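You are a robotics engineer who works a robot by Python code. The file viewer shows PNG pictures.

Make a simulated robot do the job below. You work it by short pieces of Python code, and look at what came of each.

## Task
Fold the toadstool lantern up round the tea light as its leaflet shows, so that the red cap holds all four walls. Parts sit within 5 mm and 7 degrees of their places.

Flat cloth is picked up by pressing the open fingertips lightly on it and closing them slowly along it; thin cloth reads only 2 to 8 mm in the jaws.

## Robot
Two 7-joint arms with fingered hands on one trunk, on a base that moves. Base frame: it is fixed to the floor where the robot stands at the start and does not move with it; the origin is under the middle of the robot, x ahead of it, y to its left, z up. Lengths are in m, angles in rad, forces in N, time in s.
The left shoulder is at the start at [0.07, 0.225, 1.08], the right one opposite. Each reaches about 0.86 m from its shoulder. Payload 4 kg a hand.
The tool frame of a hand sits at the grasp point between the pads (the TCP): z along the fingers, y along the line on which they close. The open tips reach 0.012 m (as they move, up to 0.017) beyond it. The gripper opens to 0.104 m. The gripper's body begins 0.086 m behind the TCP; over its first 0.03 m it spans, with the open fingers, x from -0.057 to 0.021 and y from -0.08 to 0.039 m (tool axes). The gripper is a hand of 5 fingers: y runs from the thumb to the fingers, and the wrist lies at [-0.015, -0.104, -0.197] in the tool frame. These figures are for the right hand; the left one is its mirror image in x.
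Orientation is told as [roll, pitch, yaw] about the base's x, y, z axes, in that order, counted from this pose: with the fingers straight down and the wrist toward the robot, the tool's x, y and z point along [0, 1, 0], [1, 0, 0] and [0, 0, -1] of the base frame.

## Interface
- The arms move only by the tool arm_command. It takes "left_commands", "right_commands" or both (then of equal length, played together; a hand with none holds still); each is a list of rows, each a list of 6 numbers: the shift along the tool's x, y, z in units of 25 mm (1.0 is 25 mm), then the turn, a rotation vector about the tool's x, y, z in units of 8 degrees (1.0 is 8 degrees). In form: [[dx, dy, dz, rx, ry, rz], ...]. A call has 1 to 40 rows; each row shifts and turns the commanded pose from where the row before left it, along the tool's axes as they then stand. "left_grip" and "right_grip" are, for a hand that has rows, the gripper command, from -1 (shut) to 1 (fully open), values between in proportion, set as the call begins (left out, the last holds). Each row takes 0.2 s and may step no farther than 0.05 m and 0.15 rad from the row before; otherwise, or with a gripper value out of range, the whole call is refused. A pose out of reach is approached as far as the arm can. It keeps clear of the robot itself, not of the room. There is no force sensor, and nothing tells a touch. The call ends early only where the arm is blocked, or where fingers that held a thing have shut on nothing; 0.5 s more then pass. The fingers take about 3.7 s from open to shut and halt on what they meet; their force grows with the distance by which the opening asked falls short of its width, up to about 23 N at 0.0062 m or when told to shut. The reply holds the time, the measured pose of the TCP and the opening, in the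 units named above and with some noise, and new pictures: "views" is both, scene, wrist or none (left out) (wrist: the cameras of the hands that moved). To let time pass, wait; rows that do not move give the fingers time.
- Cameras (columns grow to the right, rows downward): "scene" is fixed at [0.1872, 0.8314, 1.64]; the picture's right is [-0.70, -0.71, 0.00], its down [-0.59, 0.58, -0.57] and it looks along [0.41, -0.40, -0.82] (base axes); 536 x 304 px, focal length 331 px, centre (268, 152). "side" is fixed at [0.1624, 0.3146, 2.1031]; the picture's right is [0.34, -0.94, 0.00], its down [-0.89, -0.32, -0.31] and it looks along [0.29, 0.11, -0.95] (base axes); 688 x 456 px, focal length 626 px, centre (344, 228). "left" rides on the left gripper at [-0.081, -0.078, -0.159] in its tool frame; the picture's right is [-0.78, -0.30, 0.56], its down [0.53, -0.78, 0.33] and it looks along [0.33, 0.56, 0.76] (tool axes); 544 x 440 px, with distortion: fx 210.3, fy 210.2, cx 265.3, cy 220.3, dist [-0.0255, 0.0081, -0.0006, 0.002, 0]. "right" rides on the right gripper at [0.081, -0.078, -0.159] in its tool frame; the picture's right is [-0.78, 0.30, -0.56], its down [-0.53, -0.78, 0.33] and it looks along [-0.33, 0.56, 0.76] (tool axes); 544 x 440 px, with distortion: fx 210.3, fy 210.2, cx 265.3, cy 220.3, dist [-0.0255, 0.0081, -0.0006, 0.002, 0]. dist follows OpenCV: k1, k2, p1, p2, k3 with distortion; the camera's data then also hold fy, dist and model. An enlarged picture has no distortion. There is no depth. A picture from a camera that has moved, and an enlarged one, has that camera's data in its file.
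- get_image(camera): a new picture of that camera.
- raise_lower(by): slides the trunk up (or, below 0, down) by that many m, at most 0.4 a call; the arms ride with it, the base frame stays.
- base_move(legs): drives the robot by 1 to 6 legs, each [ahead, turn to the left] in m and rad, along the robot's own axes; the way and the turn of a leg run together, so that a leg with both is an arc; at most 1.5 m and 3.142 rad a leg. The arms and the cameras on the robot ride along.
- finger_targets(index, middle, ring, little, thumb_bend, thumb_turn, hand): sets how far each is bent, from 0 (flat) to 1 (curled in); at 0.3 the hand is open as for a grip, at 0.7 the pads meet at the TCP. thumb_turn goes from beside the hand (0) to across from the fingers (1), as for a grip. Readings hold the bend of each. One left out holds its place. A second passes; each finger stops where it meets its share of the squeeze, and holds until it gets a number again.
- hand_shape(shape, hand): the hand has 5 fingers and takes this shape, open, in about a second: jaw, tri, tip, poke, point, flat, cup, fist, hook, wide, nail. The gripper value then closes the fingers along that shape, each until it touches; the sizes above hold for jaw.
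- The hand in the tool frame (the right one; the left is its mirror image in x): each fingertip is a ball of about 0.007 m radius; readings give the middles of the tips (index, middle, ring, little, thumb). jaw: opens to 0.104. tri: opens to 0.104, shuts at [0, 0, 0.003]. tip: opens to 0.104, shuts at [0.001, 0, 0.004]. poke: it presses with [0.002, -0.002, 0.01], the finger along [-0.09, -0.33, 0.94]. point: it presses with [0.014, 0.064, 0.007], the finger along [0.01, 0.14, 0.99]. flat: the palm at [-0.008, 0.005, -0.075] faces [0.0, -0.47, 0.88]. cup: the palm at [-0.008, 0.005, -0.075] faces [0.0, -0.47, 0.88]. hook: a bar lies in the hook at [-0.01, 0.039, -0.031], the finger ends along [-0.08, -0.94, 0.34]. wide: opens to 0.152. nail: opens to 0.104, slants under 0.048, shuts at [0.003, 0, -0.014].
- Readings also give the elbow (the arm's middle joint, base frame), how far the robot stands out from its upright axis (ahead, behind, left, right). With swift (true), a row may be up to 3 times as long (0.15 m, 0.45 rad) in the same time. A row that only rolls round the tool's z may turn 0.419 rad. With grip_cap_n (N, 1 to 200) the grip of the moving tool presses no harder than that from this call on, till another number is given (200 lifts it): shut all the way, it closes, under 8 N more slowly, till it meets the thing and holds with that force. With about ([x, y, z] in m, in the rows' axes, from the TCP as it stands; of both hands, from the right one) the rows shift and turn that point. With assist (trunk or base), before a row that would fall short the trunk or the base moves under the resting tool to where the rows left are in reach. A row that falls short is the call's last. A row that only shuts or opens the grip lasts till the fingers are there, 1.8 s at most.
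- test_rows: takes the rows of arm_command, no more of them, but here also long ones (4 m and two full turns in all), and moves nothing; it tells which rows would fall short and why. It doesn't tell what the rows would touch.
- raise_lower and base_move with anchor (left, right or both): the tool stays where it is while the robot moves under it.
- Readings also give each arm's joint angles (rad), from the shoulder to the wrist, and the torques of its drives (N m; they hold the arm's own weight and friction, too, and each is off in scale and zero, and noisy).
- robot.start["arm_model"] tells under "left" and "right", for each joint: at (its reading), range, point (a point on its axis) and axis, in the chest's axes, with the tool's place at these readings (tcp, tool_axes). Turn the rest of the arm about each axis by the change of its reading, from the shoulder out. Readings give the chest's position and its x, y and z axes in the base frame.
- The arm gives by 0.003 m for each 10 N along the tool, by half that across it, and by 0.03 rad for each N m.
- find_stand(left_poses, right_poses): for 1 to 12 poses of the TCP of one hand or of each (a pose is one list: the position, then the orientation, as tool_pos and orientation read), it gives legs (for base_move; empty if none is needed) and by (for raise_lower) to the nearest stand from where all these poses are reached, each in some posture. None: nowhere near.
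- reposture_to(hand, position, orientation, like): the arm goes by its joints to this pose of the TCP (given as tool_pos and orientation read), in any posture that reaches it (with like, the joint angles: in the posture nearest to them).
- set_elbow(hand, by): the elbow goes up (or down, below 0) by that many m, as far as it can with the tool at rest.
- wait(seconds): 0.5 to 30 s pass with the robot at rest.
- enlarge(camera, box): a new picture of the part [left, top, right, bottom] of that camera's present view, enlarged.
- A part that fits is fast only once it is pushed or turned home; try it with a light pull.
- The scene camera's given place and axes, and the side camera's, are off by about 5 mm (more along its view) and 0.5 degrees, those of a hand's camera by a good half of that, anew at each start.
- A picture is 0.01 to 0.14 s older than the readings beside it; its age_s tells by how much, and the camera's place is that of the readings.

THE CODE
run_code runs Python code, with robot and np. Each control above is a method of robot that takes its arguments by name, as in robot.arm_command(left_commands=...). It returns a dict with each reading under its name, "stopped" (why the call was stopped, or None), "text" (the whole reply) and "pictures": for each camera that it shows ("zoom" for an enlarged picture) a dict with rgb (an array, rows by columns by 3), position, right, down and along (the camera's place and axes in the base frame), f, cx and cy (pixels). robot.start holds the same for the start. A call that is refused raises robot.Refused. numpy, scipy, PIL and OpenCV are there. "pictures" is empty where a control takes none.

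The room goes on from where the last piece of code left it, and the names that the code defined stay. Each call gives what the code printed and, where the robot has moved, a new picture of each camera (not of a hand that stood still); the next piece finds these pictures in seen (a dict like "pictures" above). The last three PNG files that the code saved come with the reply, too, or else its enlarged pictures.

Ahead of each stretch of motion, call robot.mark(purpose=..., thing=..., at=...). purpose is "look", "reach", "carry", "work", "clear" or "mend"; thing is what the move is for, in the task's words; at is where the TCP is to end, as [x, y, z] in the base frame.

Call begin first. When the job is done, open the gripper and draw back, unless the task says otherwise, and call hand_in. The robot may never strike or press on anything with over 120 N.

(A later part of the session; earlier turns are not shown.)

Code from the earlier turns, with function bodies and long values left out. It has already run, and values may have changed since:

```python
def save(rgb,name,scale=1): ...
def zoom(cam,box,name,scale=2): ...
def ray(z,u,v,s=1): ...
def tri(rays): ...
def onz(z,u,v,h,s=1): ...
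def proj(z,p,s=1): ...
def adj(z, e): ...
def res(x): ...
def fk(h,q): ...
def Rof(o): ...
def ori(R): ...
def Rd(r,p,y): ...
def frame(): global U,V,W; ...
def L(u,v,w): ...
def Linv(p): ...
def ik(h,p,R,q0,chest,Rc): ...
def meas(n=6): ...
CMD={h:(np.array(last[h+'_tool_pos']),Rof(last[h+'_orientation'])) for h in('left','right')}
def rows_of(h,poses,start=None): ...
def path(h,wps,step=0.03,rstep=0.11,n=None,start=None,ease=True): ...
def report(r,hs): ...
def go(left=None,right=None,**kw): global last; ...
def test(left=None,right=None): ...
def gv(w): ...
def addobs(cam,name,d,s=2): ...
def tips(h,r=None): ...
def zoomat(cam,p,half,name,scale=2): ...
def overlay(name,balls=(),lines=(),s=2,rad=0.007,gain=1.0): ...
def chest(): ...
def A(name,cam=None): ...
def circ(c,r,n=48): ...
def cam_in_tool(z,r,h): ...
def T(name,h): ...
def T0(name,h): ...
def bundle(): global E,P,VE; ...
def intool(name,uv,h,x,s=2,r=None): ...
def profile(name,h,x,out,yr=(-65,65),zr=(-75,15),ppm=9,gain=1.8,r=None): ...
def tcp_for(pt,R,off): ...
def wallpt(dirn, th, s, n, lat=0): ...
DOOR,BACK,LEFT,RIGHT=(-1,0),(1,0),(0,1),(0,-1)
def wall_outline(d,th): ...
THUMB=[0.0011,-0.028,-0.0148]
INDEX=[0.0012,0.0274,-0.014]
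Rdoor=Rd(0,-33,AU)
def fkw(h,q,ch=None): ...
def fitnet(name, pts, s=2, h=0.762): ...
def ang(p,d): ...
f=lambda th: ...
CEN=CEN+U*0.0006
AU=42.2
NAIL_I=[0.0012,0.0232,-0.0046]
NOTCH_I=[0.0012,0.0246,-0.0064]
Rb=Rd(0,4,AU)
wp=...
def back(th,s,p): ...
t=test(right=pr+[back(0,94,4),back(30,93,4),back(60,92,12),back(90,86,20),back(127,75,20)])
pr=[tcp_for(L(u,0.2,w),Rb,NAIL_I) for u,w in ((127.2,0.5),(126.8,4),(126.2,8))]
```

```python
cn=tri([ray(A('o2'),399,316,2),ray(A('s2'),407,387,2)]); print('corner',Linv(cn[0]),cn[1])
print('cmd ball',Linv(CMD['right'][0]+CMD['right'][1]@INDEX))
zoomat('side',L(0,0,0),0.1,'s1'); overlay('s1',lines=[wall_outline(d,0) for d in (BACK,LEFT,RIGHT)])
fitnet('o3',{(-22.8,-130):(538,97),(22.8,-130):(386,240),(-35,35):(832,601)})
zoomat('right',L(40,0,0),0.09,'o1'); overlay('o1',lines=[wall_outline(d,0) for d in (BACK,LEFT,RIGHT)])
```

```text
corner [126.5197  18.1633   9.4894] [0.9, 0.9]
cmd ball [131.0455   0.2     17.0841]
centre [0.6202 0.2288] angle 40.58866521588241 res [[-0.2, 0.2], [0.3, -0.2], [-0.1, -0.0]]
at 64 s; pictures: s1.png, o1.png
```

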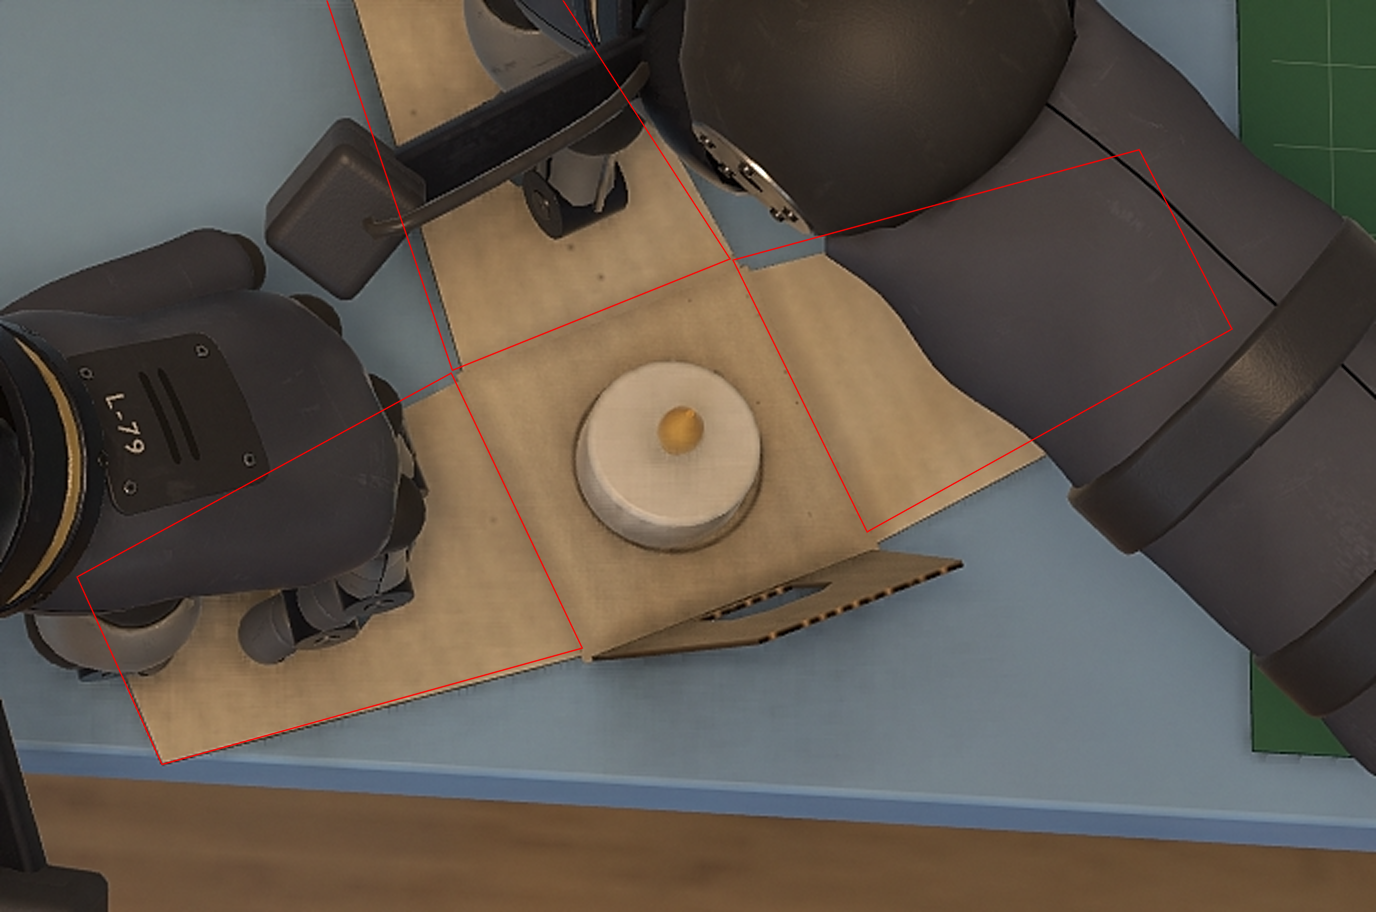

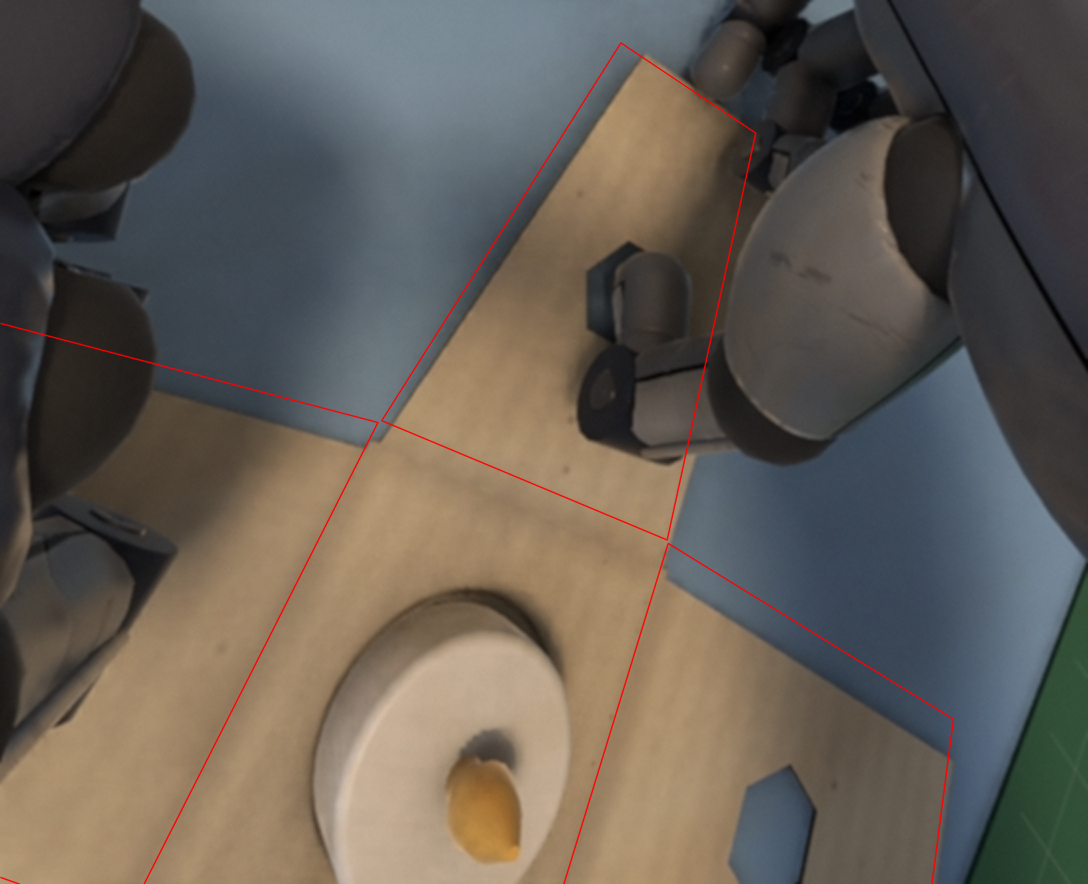

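```python
CEN=np.array([0.6202,0.2288,0.7605]); AU=40.6; frame()
CI=np.array([0.0012,0.0236,-0.0054])
th0,s0,q=ang(CMD['right'][0]+CMD['right'][1]@CI,BACK); print(th0,s0,q); lat0=q[1]
pr=[tcp_for(wallpt(BACK,th,s0-0.055*(th-th0),0,lat0*(1-th/150)),Rb,CI) for th in (8,13,19,26,33,40,47,54,59)]
robot.mark(purpose="work",thing="back wall of the lantern",at=list(map(float,pr[-1][0])))
go(right=pr)
zoomat('right',L(60,0,40),0.07,'o2'); overlay('o2',tips('right')[[0,4]],[wall_outline(BACK,59),wall_outline(LEFT,0),wall_outline(RIGHT,0)],gain=1.4)
zoomat('scene',L(60,0,50),0.06,'s2'); overlay('s2',tips('right')[[0,4]],[wall_outline(BACK,59)],gain=1.4)
zoomat('left',L(0,-20,30),0.10,'o3'); overlay('o3',lines=[wall_outline(RIGHT,0),wall_outline(LEFT,0),wall_outline(DOOR,74)],gain=1.3)
```

```text
4.8 95.6 [129.7   4.2   8.8]
t 66.4 stopped None
right pos [0.6649 0.2684 0.8388] ori [ 0.1  3.8 42.3] err mm [0.9 1.1 1.9] rot err [ 0.19 -0.12  0.08] w 0.0399
  q [0.757, 0.087, -0.85, 1.525, 0.347, -1.454, 0.522] tq [15.41, -4.95, 4.24, 3.67, -0.09, 0.39, -0.03] elbow [0.5157, -0.0843, 0.9414]
  tips [[0.0028, 0.0261, -0.0139], [-0.009, -0.0045, -0.0472], [-0.0254, -0.0066, -0.055], [-0.0366, -0.008, -0.0616], [0.0011, -0.028, -0.0148]] bend [0.66, 0.93, 0.95, 0.96, 0.43, 1.0]
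  index/thumb in lantern frame [86.6  4.6 90.5] [32.7  1.3 94.9]
["right joints allow a turn about the tool's z of: [1.047, -1.92]"]
at 66 s; pictures: scene, right, side, o2.png, s2.png, o3.png
```

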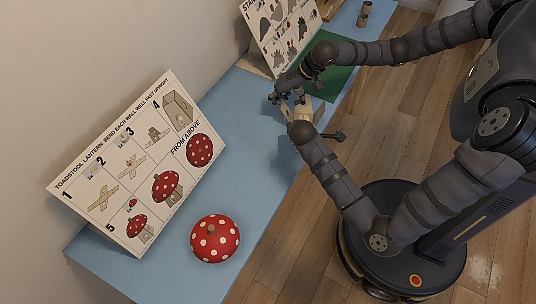

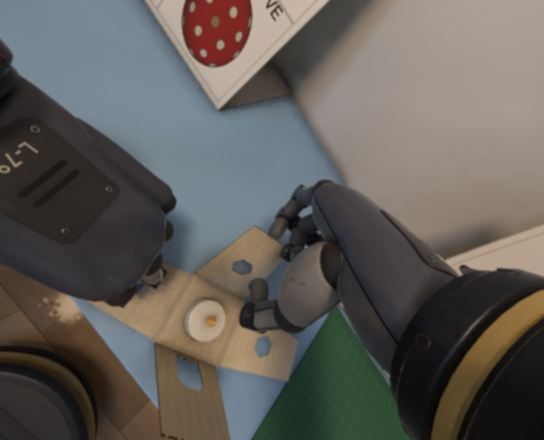

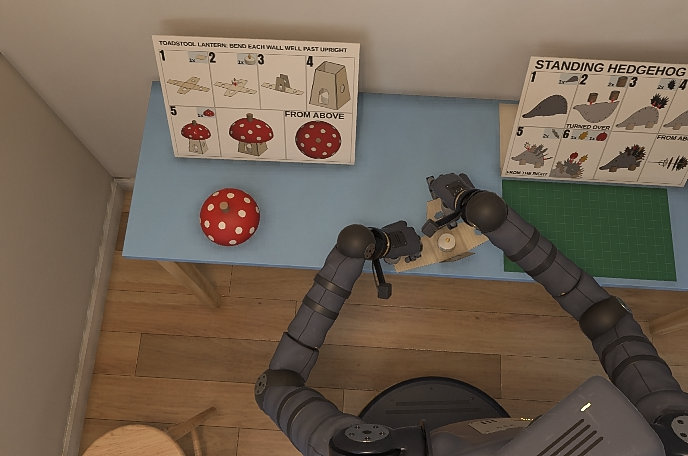

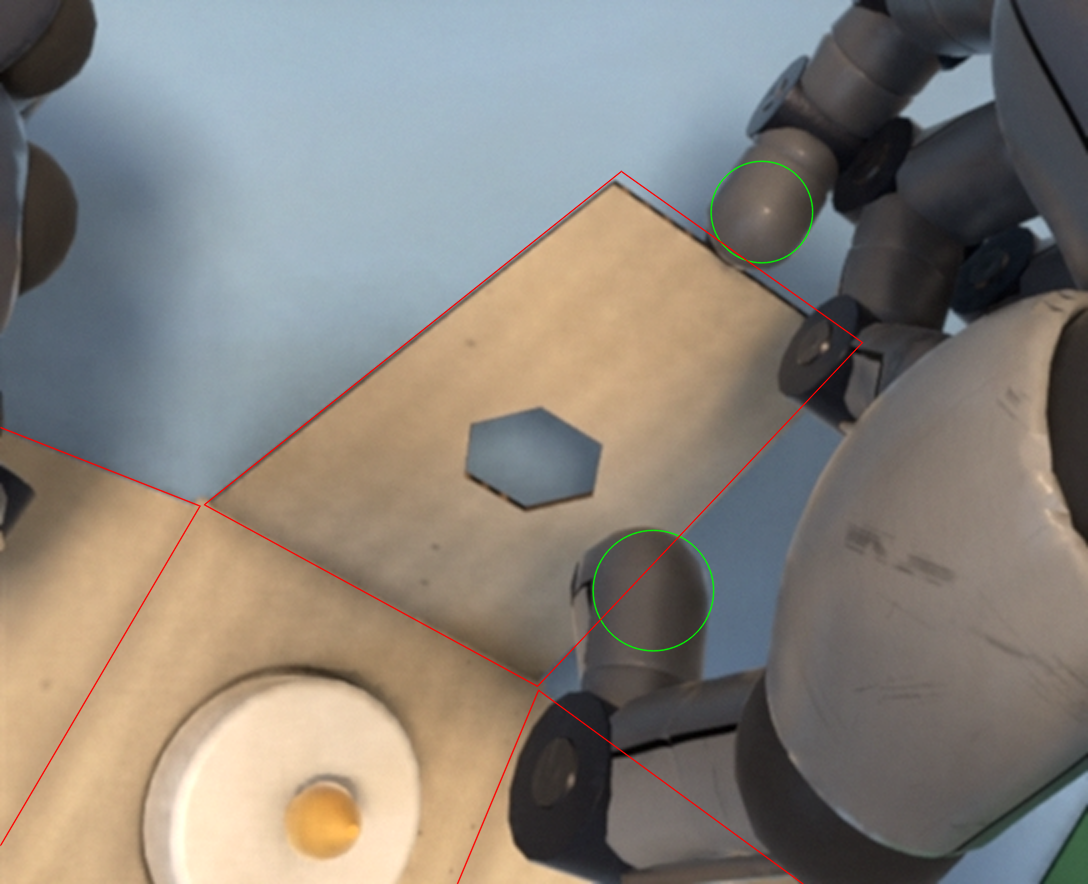

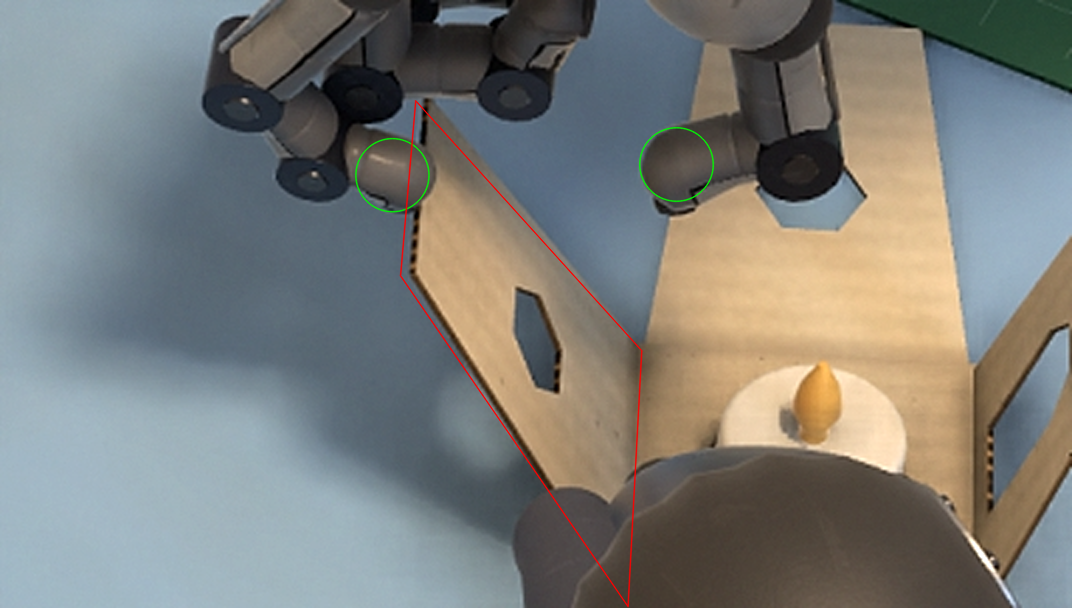

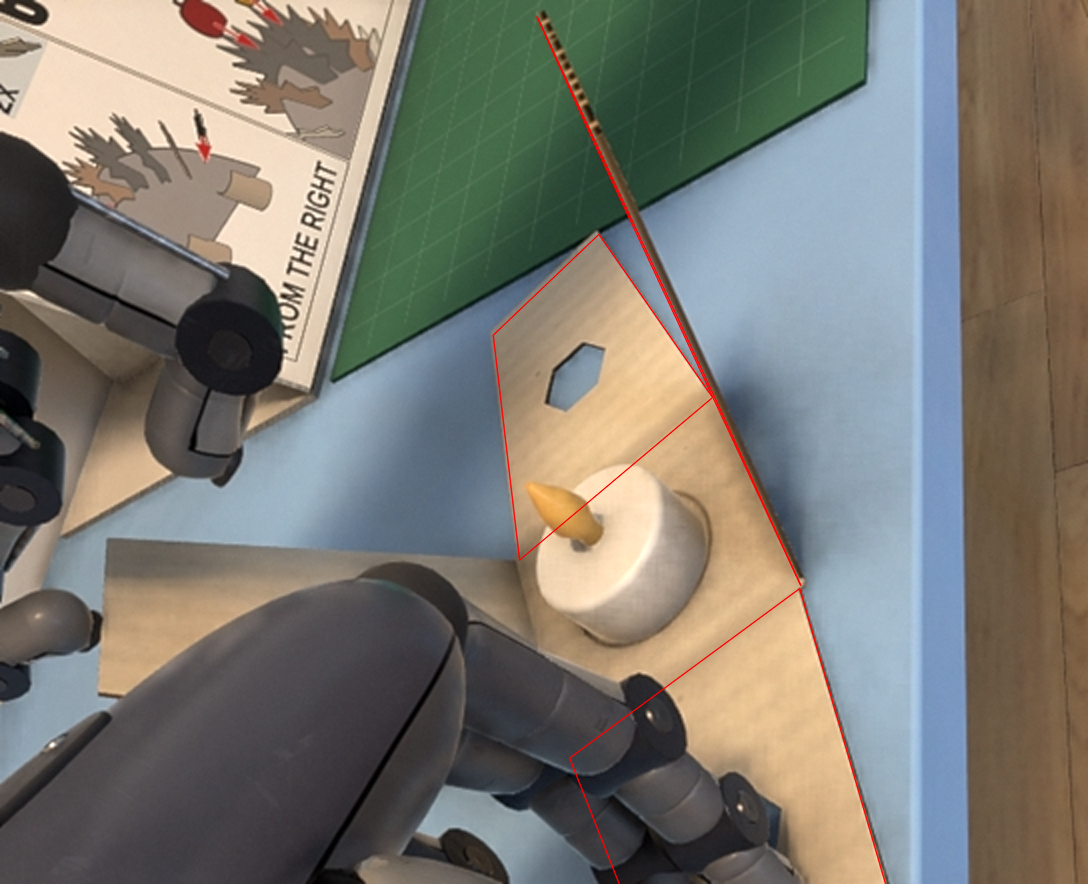

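```python
pc=tips('right')[0]+[0,0,-0.005]
zoomat('left',pc,0.028,'o1'); overlay('o1',gain=1.8)
zoomat('right',pc,0.02,'o2'); overlay('o2',gain=1.8)
profile('o1','right',2,'p1.png',yr=(0,55),zr=(-35,15),ppm=18)
```

```text
at 66 s; pictures: o1.png, o2.png, p1.png
```

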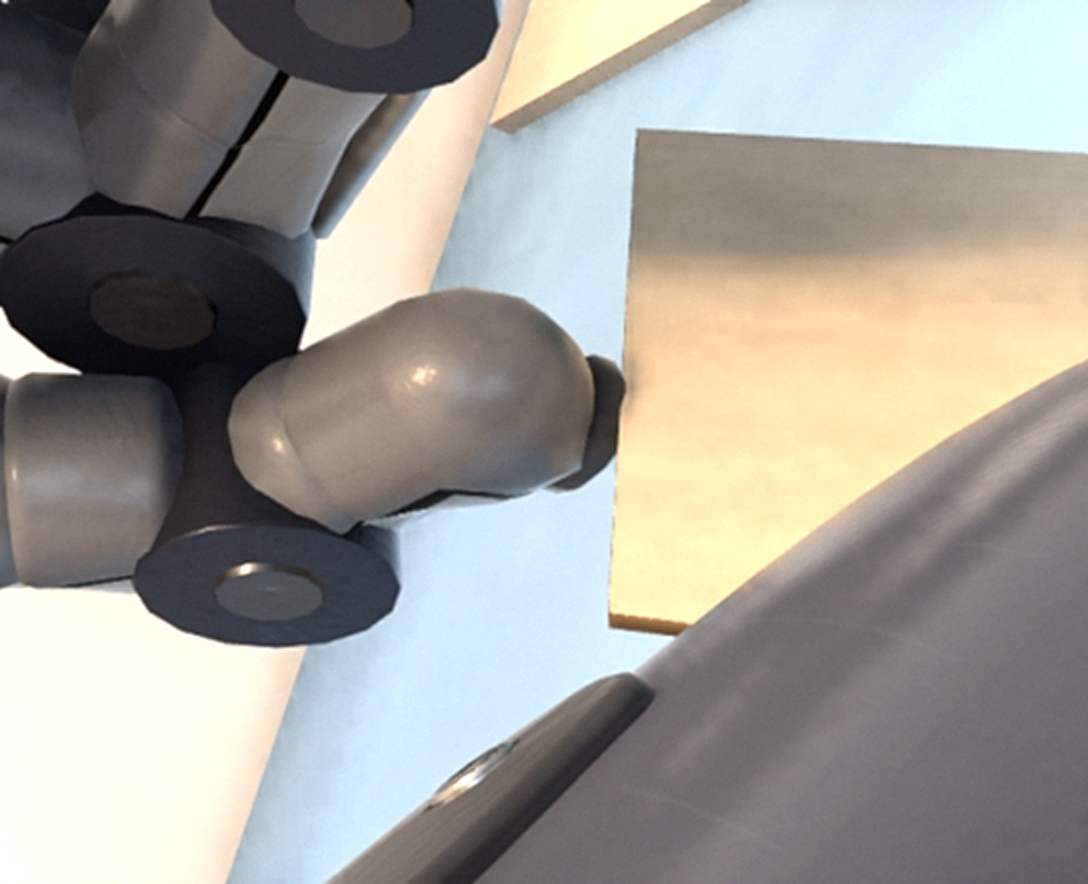

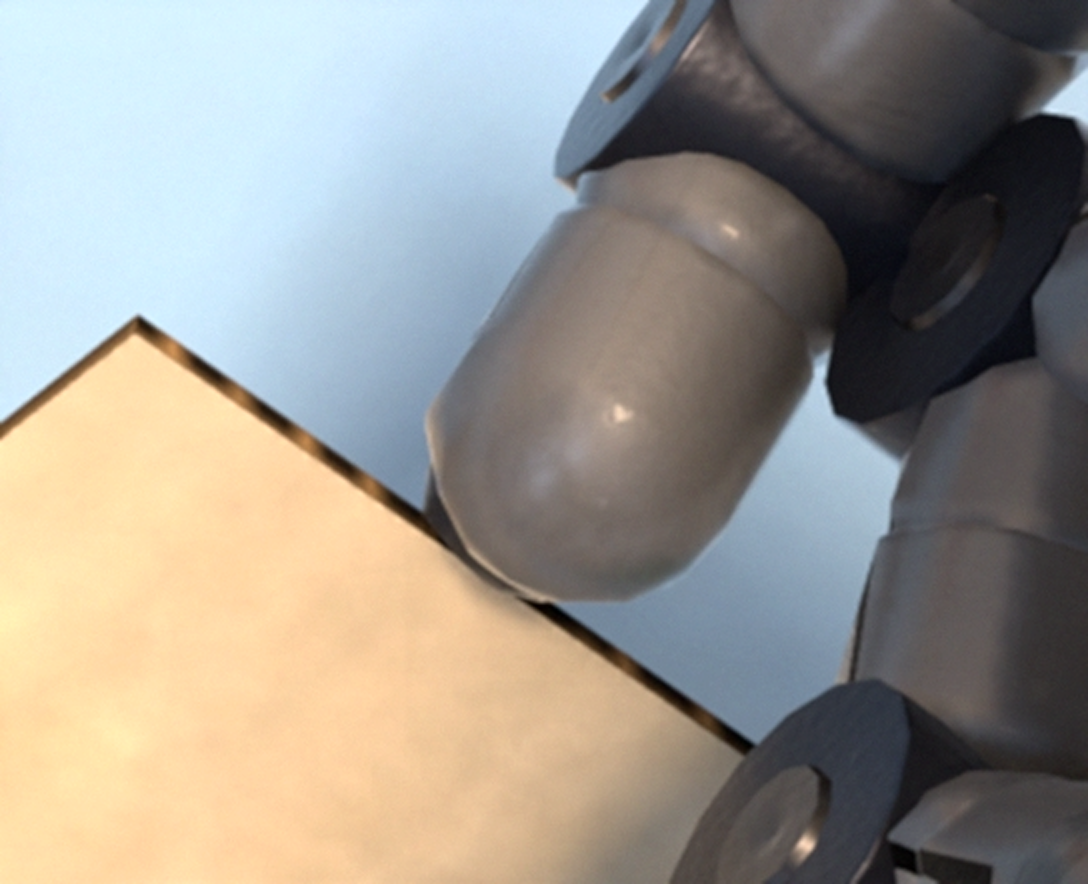

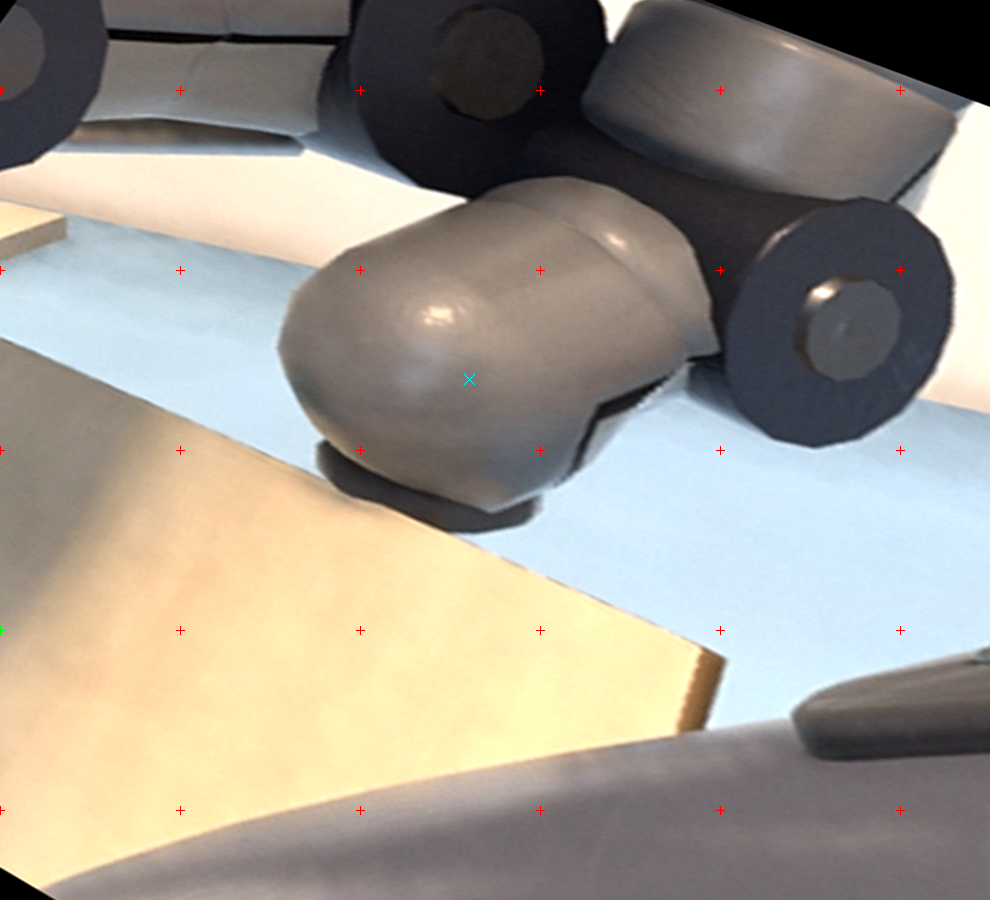

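```python
pr=[tcp_for(wallpt(BACK,th,s,0,2),Rb,CI) for th,s in ((59,96),(58,100),(52,101),(46,100))]
go(right=pr)
zoomat('scene',L(60,0,50),0.06,'s2'); overlay('s2',tips('right')[[0,4]],[wall_outline(BACK,60),wall_outline(BACK,45)],gain=1.4)
zoomat('right',L(60,0,40),0.07,'o2'); overlay('o2',tips('right')[[0,4]],[wall_outline(BACK,60),wall_outline(BACK,45)],gain=1.4)
```

```text
t 67.7 stopped None
right pos [0.6799 0.2818 0.8288] ori [ 0.1  4.1 42.4] err mm [-1.   0.8 -0.6] rot err [-0.    0.09  0.19] w 0.0404
  q [0.785, 0.052, -0.846, 1.414, 0.353, -1.393, 0.492] tq [17.99, -5.86, 4.55, 3.85, -0.46, 0.82, 0.04] elbow [0.521, -0.0721, 0.9476]
  tips [[0.0018, 0.0271, -0.0147], [-0.009, -0.0045, -0.0472], [-0.0254, -0.0066, -0.055], [-0.0366, -0.008, -0.0616], [0.0011, -0.028, -0.0148]] bend [0.65, 0.93, 0.95, 0.96, 0.43, 1.0]
  index/thumb in lantern frame [107.8   4.1  81. ] [52.9  1.6 85.1]
["right joints allow a turn about the tool's z of: [1.047, -1.571]"]
at 68 s; pictures: scene, right, side, s2.png, o2.png
```

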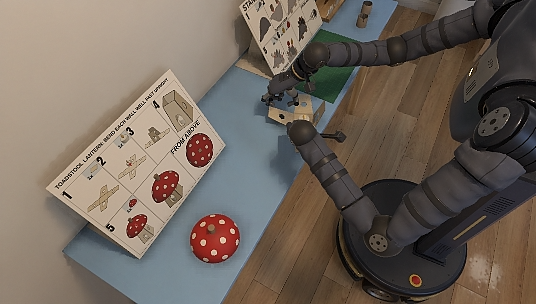

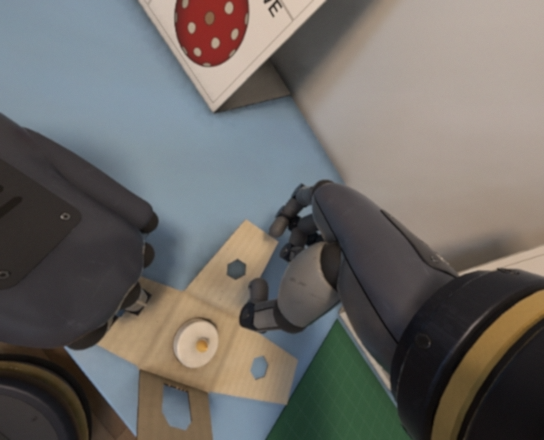

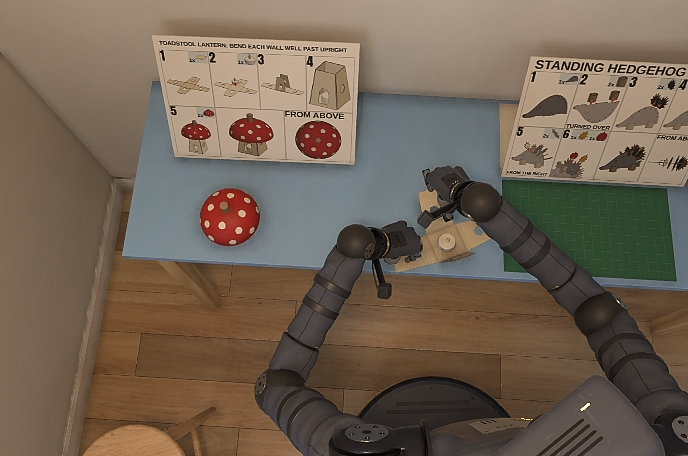

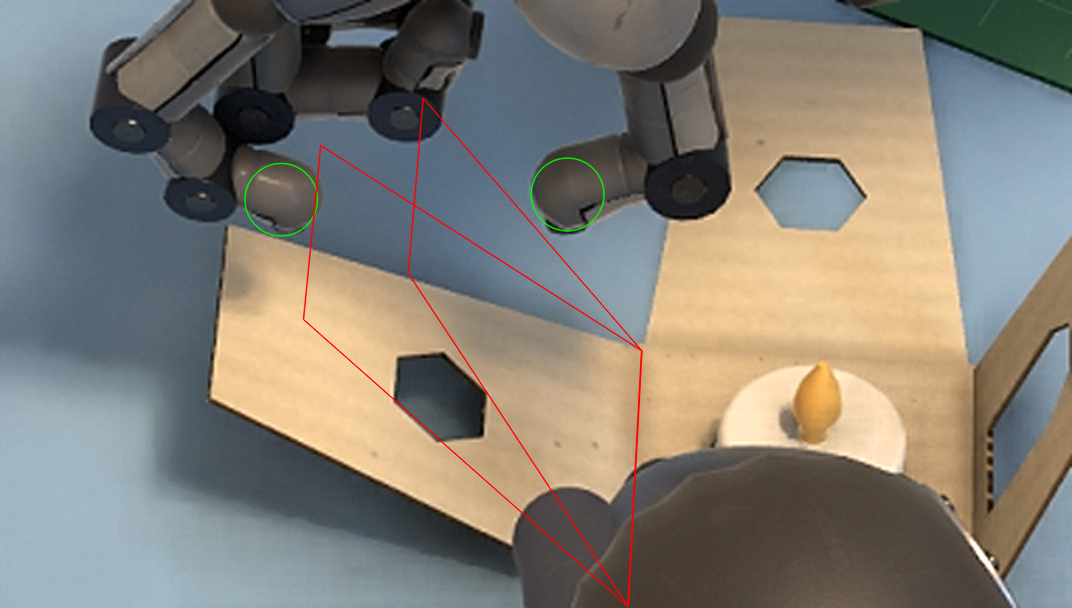

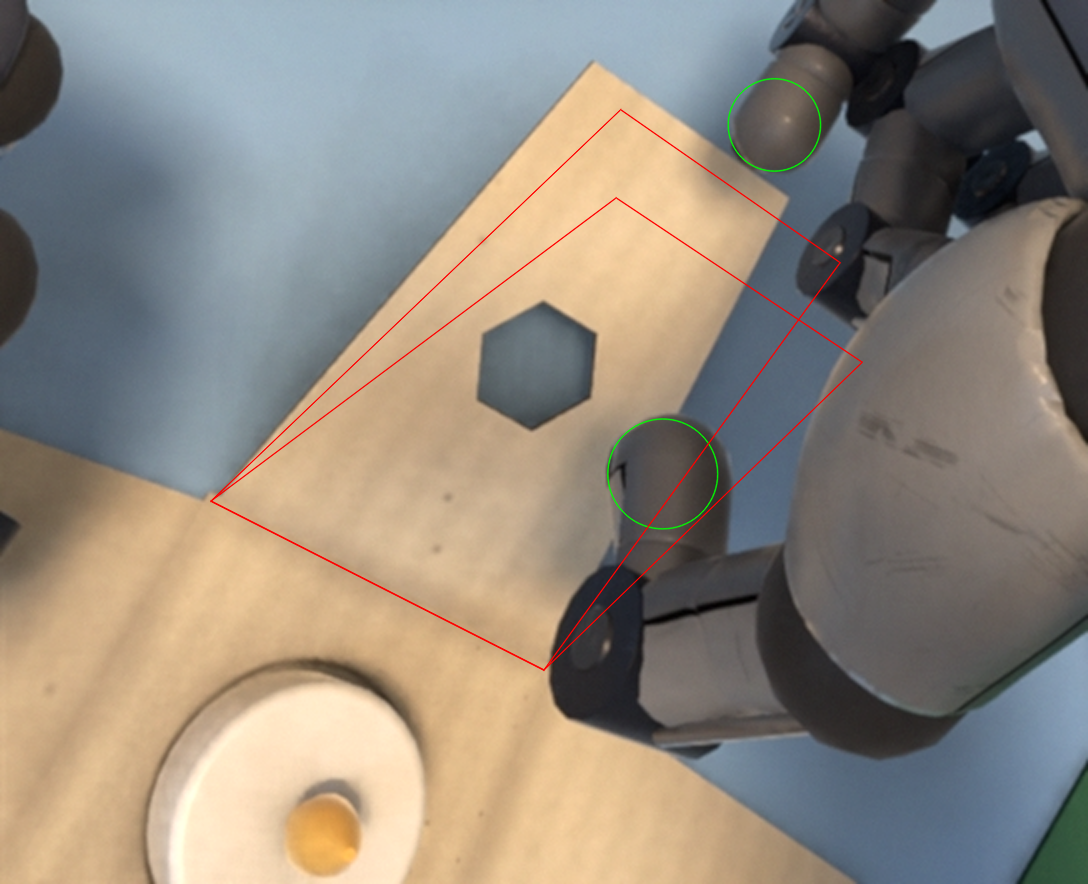

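```python
a1=ang(tri([ray(A('s2'),210,400,2),ray(A('o2'),594,61,2)])[0],BACK); a2=ang(tri([ray(A('s2'),228,224,2),ray(A('o2'),789,199,2)])[0],BACK); print(a1,a2)
tb=(a1[0]+a2[0])/2
def bk(th,s,n,p): return tcp_for(wallpt(BACK,th,s,n,0),Rd(0,p,AU),INDEX)
app=path('right',[bk(tb+10,110,0,14),bk(tb,108,8,20),bk(tb,96,10.3,22)],n=7)
def bk2(th): return bk(th,94-(th-tb)*12.5/103,np.interp(th,[70,115],[8.1,9.1]),np.interp(th,[60,127],[22,33]))
fold=[bk2(th) for th in (tb+2,tb+10,45,57,69,81,93,104,113,120,125,127)]
t=test(right=app+fold)
if 'every row is in reach' in t:
    robot.mark(purpose="work",thing="back wall of the lantern",at=list(map(float,fold[-1][0])))
    go(right=app+fold)
    zoomat('scene',L(0,0,60),0.06,'s2'); overlay('s2',tips('right')[[0,4]],[wall_outline(BACK,127)],gain=1.4)
    zoomat('right',L(0,0,40),0.07,'o2'); overlay('o2',tips('right')[[0,4]],[wall_outline(BACK,127)],gain=1.4)
    zoomat('left',L(-10,0,50),0.085,'o3'); overlay('o3',lines=[wall_outline(BACK,127),wall_outline(DOOR,74),wall_outline(LEFT,0)],gain=1.3)
```

```text
(26.4, 95.5, array([120. ,  23.1,  43.2])) (26.6, 95.7, array([120.1, -22.8,  43.5]))
19 rows: every row is in reach
right fingertips at the last pose, as now bent (base frame): [[0.613, 0.224, 0.832], [0.614, 0.21, 0.877], [0.626, 0.2, 0.885], [0.635, 0.193, 0.891], [0.579, 0.194, 0.863]]
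t 71.8 stopped None
right pos [0.5906 0.204  0.8362] ori [ 0.2 32.9 40.5] err mm [-1.5  0.9  1. ] rot err [ 0.18  0.01 -0.24] w 0.0407
  q [1.019, 0.201, -1.168, 1.484, 0.949, -1.71, 0.773] tq [17.55, -3.73, 7.06, 2.38, -0.25, 0.26, 0.02] elbow [0.5742, -0.102, 1.0066]
  tips [[0.0018, 0.0271, -0.0147], [-0.009, -0.0045, -0.0472], [-0.0254, -0.0066, -0.055], [-0.0366, -0.008, -0.0616], [0.0011, -0.028, -0.0148]] bend [0.65, 0.93, 0.95, 0.96, 0.43, 1.0]
  index/thumb in lantern frame [-7.9  2.1 73.3] [-54.1   1.5 103.3]
["right joints allow a turn about the tool's z of: [1.571, -1.745]"]
at 72 s; pictures: scene, right, side, s2.png, o2.png, o3.png
```

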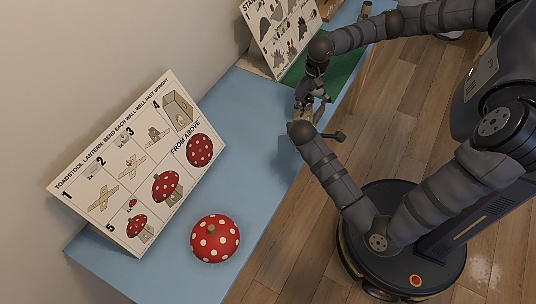

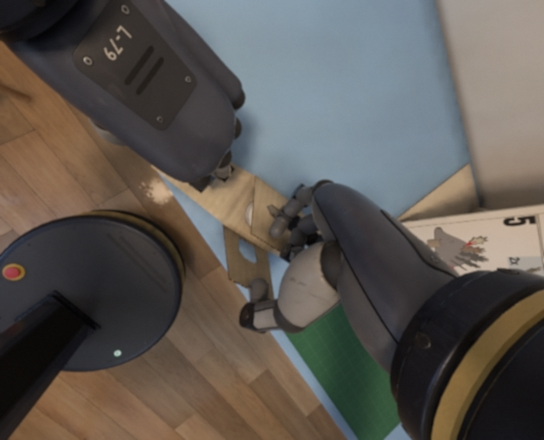

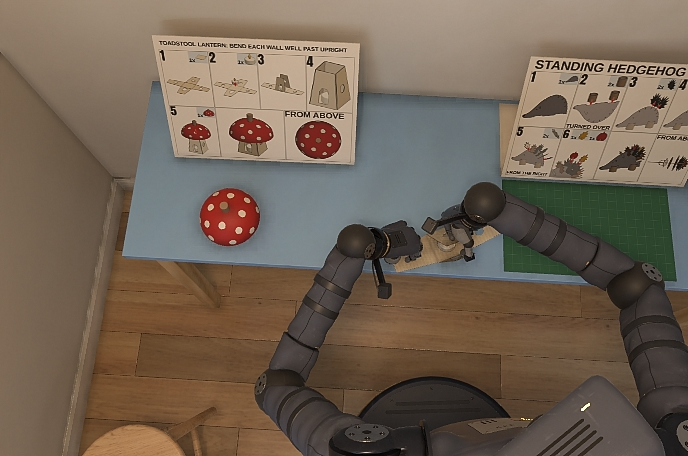

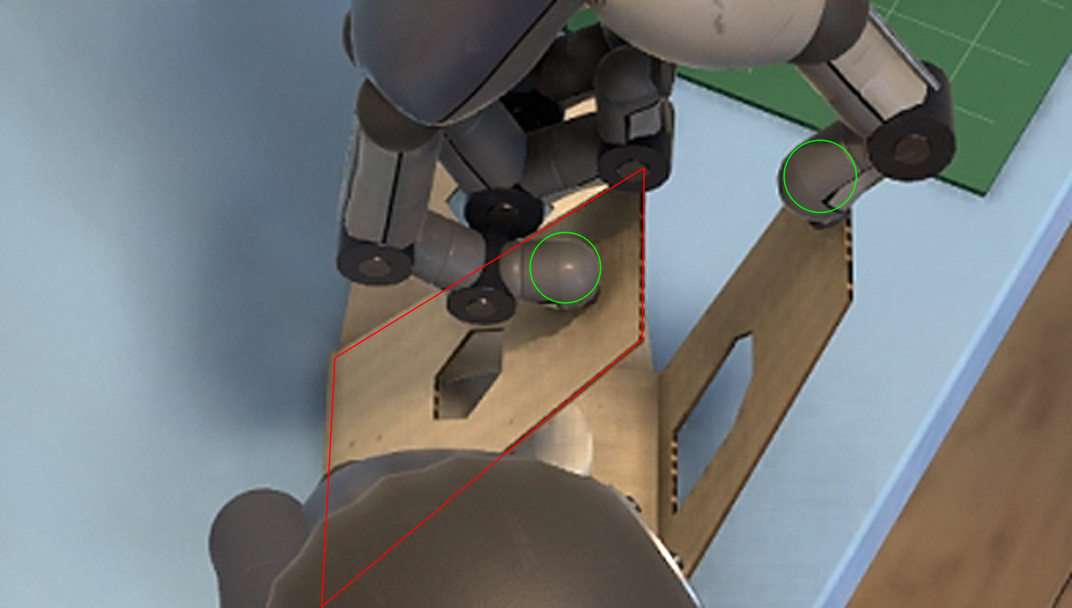

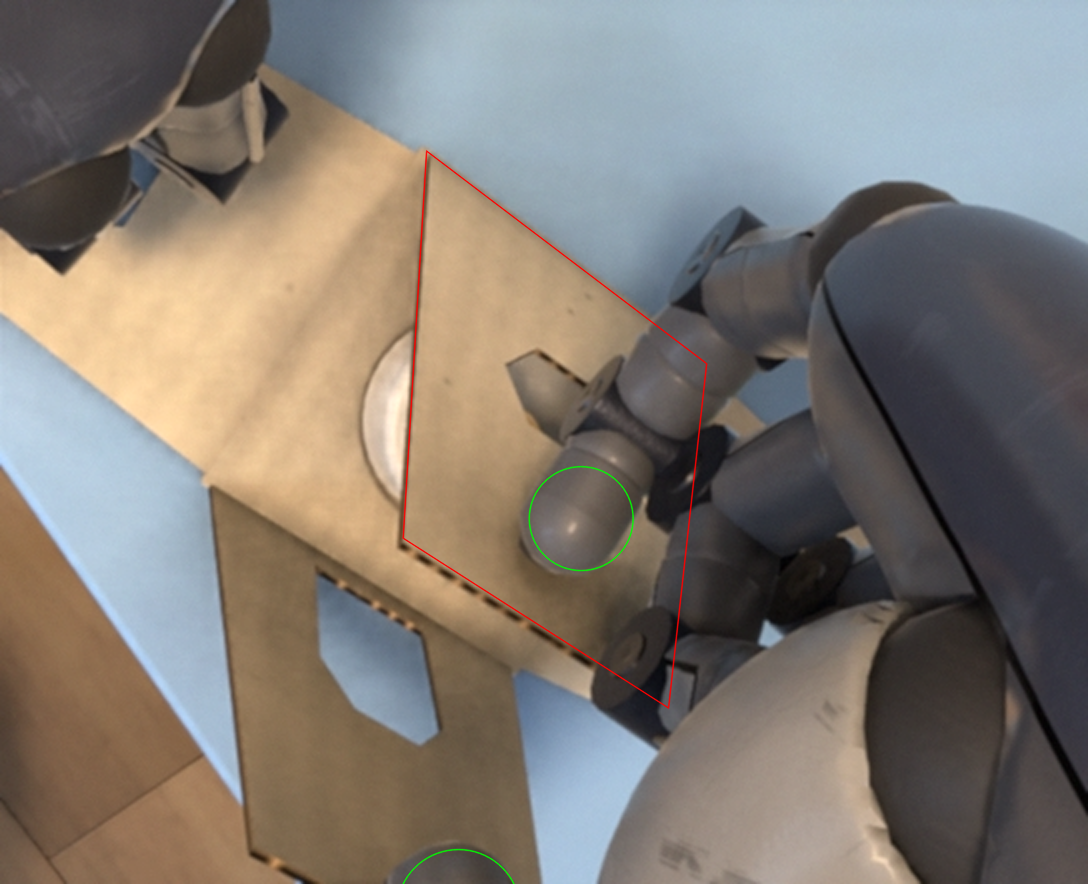

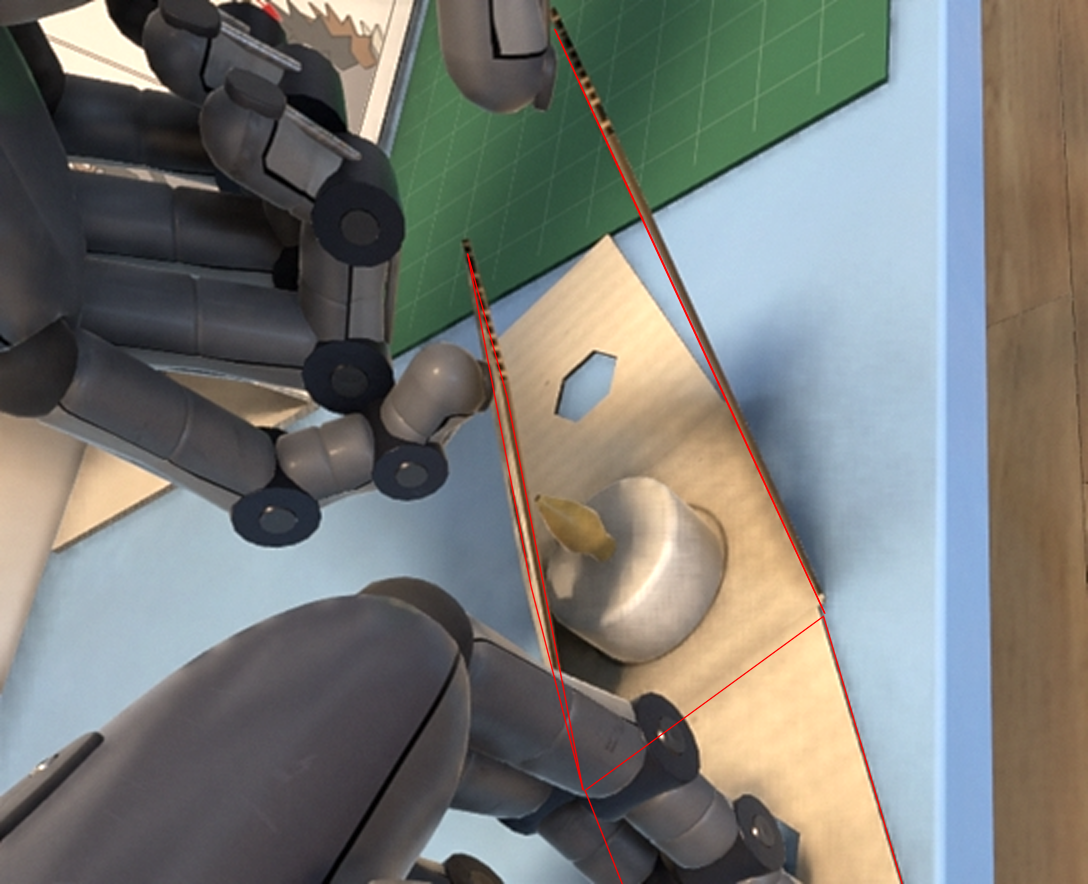

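```python
def bk3(th): return bk(th,94-(th-tb)*12.5/103,np.interp(th,[70,115],[8.1,9.1]),33)
go(right=[bk3(th) for th in (128,128,125,120,114,108,103,99.5,97.5,96.5)])
zoomat('scene',L(10,0,60),0.06,'s1'); overlay('s1',tips('right')[[0,4]],[wall_outline(BACK,96.5)],gain=1.4)
robot.mark(purpose="clear",thing="back wall of the lantern",at=list(map(float,bk3(87)[0])))
go(right=[bk3(th) for th in (95.5,94,92,89.5,87)])
zoomat('scene',L(10,0,60),0.06,'s2'); overlay('s2',tips('right')[[0,4]],[wall_outline(BACK,96.5),wall_outline(BACK,87)],gain=1.4)
zoomat('right',L(30,0,80),0.05,'o2'); overlay('o2',tips('right')[[0,4]],[wall_outline(BACK,96.5),wall_outline(BACK,87)],gain=1.4)
```

```text
t 74.2 stopped None
right pos [0.6226 0.2286 0.8501] ori [ 0.2 32.9 40.5] err mm [-0.5 -1.1 -0.3] rot err [ 0.18  0.01 -0.24] w 0.0407
  q [1.093, 0.119, -1.147, 1.295, 0.963, -1.693, 0.681] tq [18.84, -3.88, 6.89, 2.54, -0.26, 0.35, 0.03] elbow [0.5754, -0.0687, 1.0299]
  tips [[0.0018, 0.0271, -0.0147], [-0.009, -0.0045, -0.0472], [-0.0254, -0.0066, -0.055], [-0.0366, -0.008, -0.0616], [0.0011, -0.028, -0.0148]] bend [0.65, 0.93, 0.95, 0.96, 0.43, 1.0]
  index/thumb in lantern frame [32.4 -0.  87.2] [-13.8  -0.6 117.2]
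["right joints allow a turn about the tool's z of: [1.396, -1.396]"]
t 75.7 stopped None
right pos [0.6322 0.2393 0.851 ] ori [ 0.2 32.9 40.5] err mm [-1.6  0.4  0.5] rot err [ 0.18  0.01 -0.24] w 0.0407
  q [1.11, 0.086, -1.145, 1.215, 0.962, -1.674, 0.644] tq [18.95, -3.93, 6.62, 2.54, -0.26, 0.39, 0.05] elbow [0.5745, -0.058, 1.0351]
  tips [[0.0018, 0.0271, -0.0147], [-0.009, -0.0045, -0.0472], [-0.0254, -0.0066, -0.055], [-0.0366, -0.008, -0.0616], [0.0011, -0.028, -0.0148]] bend [0.65, 0.93, 0.95, 0.96, 0.43, 1.0]
  index/thumb in lantern frame [46.7  1.8 88.1] [  0.5   1.3 118.1]
["right joints allow a turn about the tool's z of: [1.222, -1.396]"]
at 76 s; pictures: scene, right, side, s1.png, s2.png, o2.png
```

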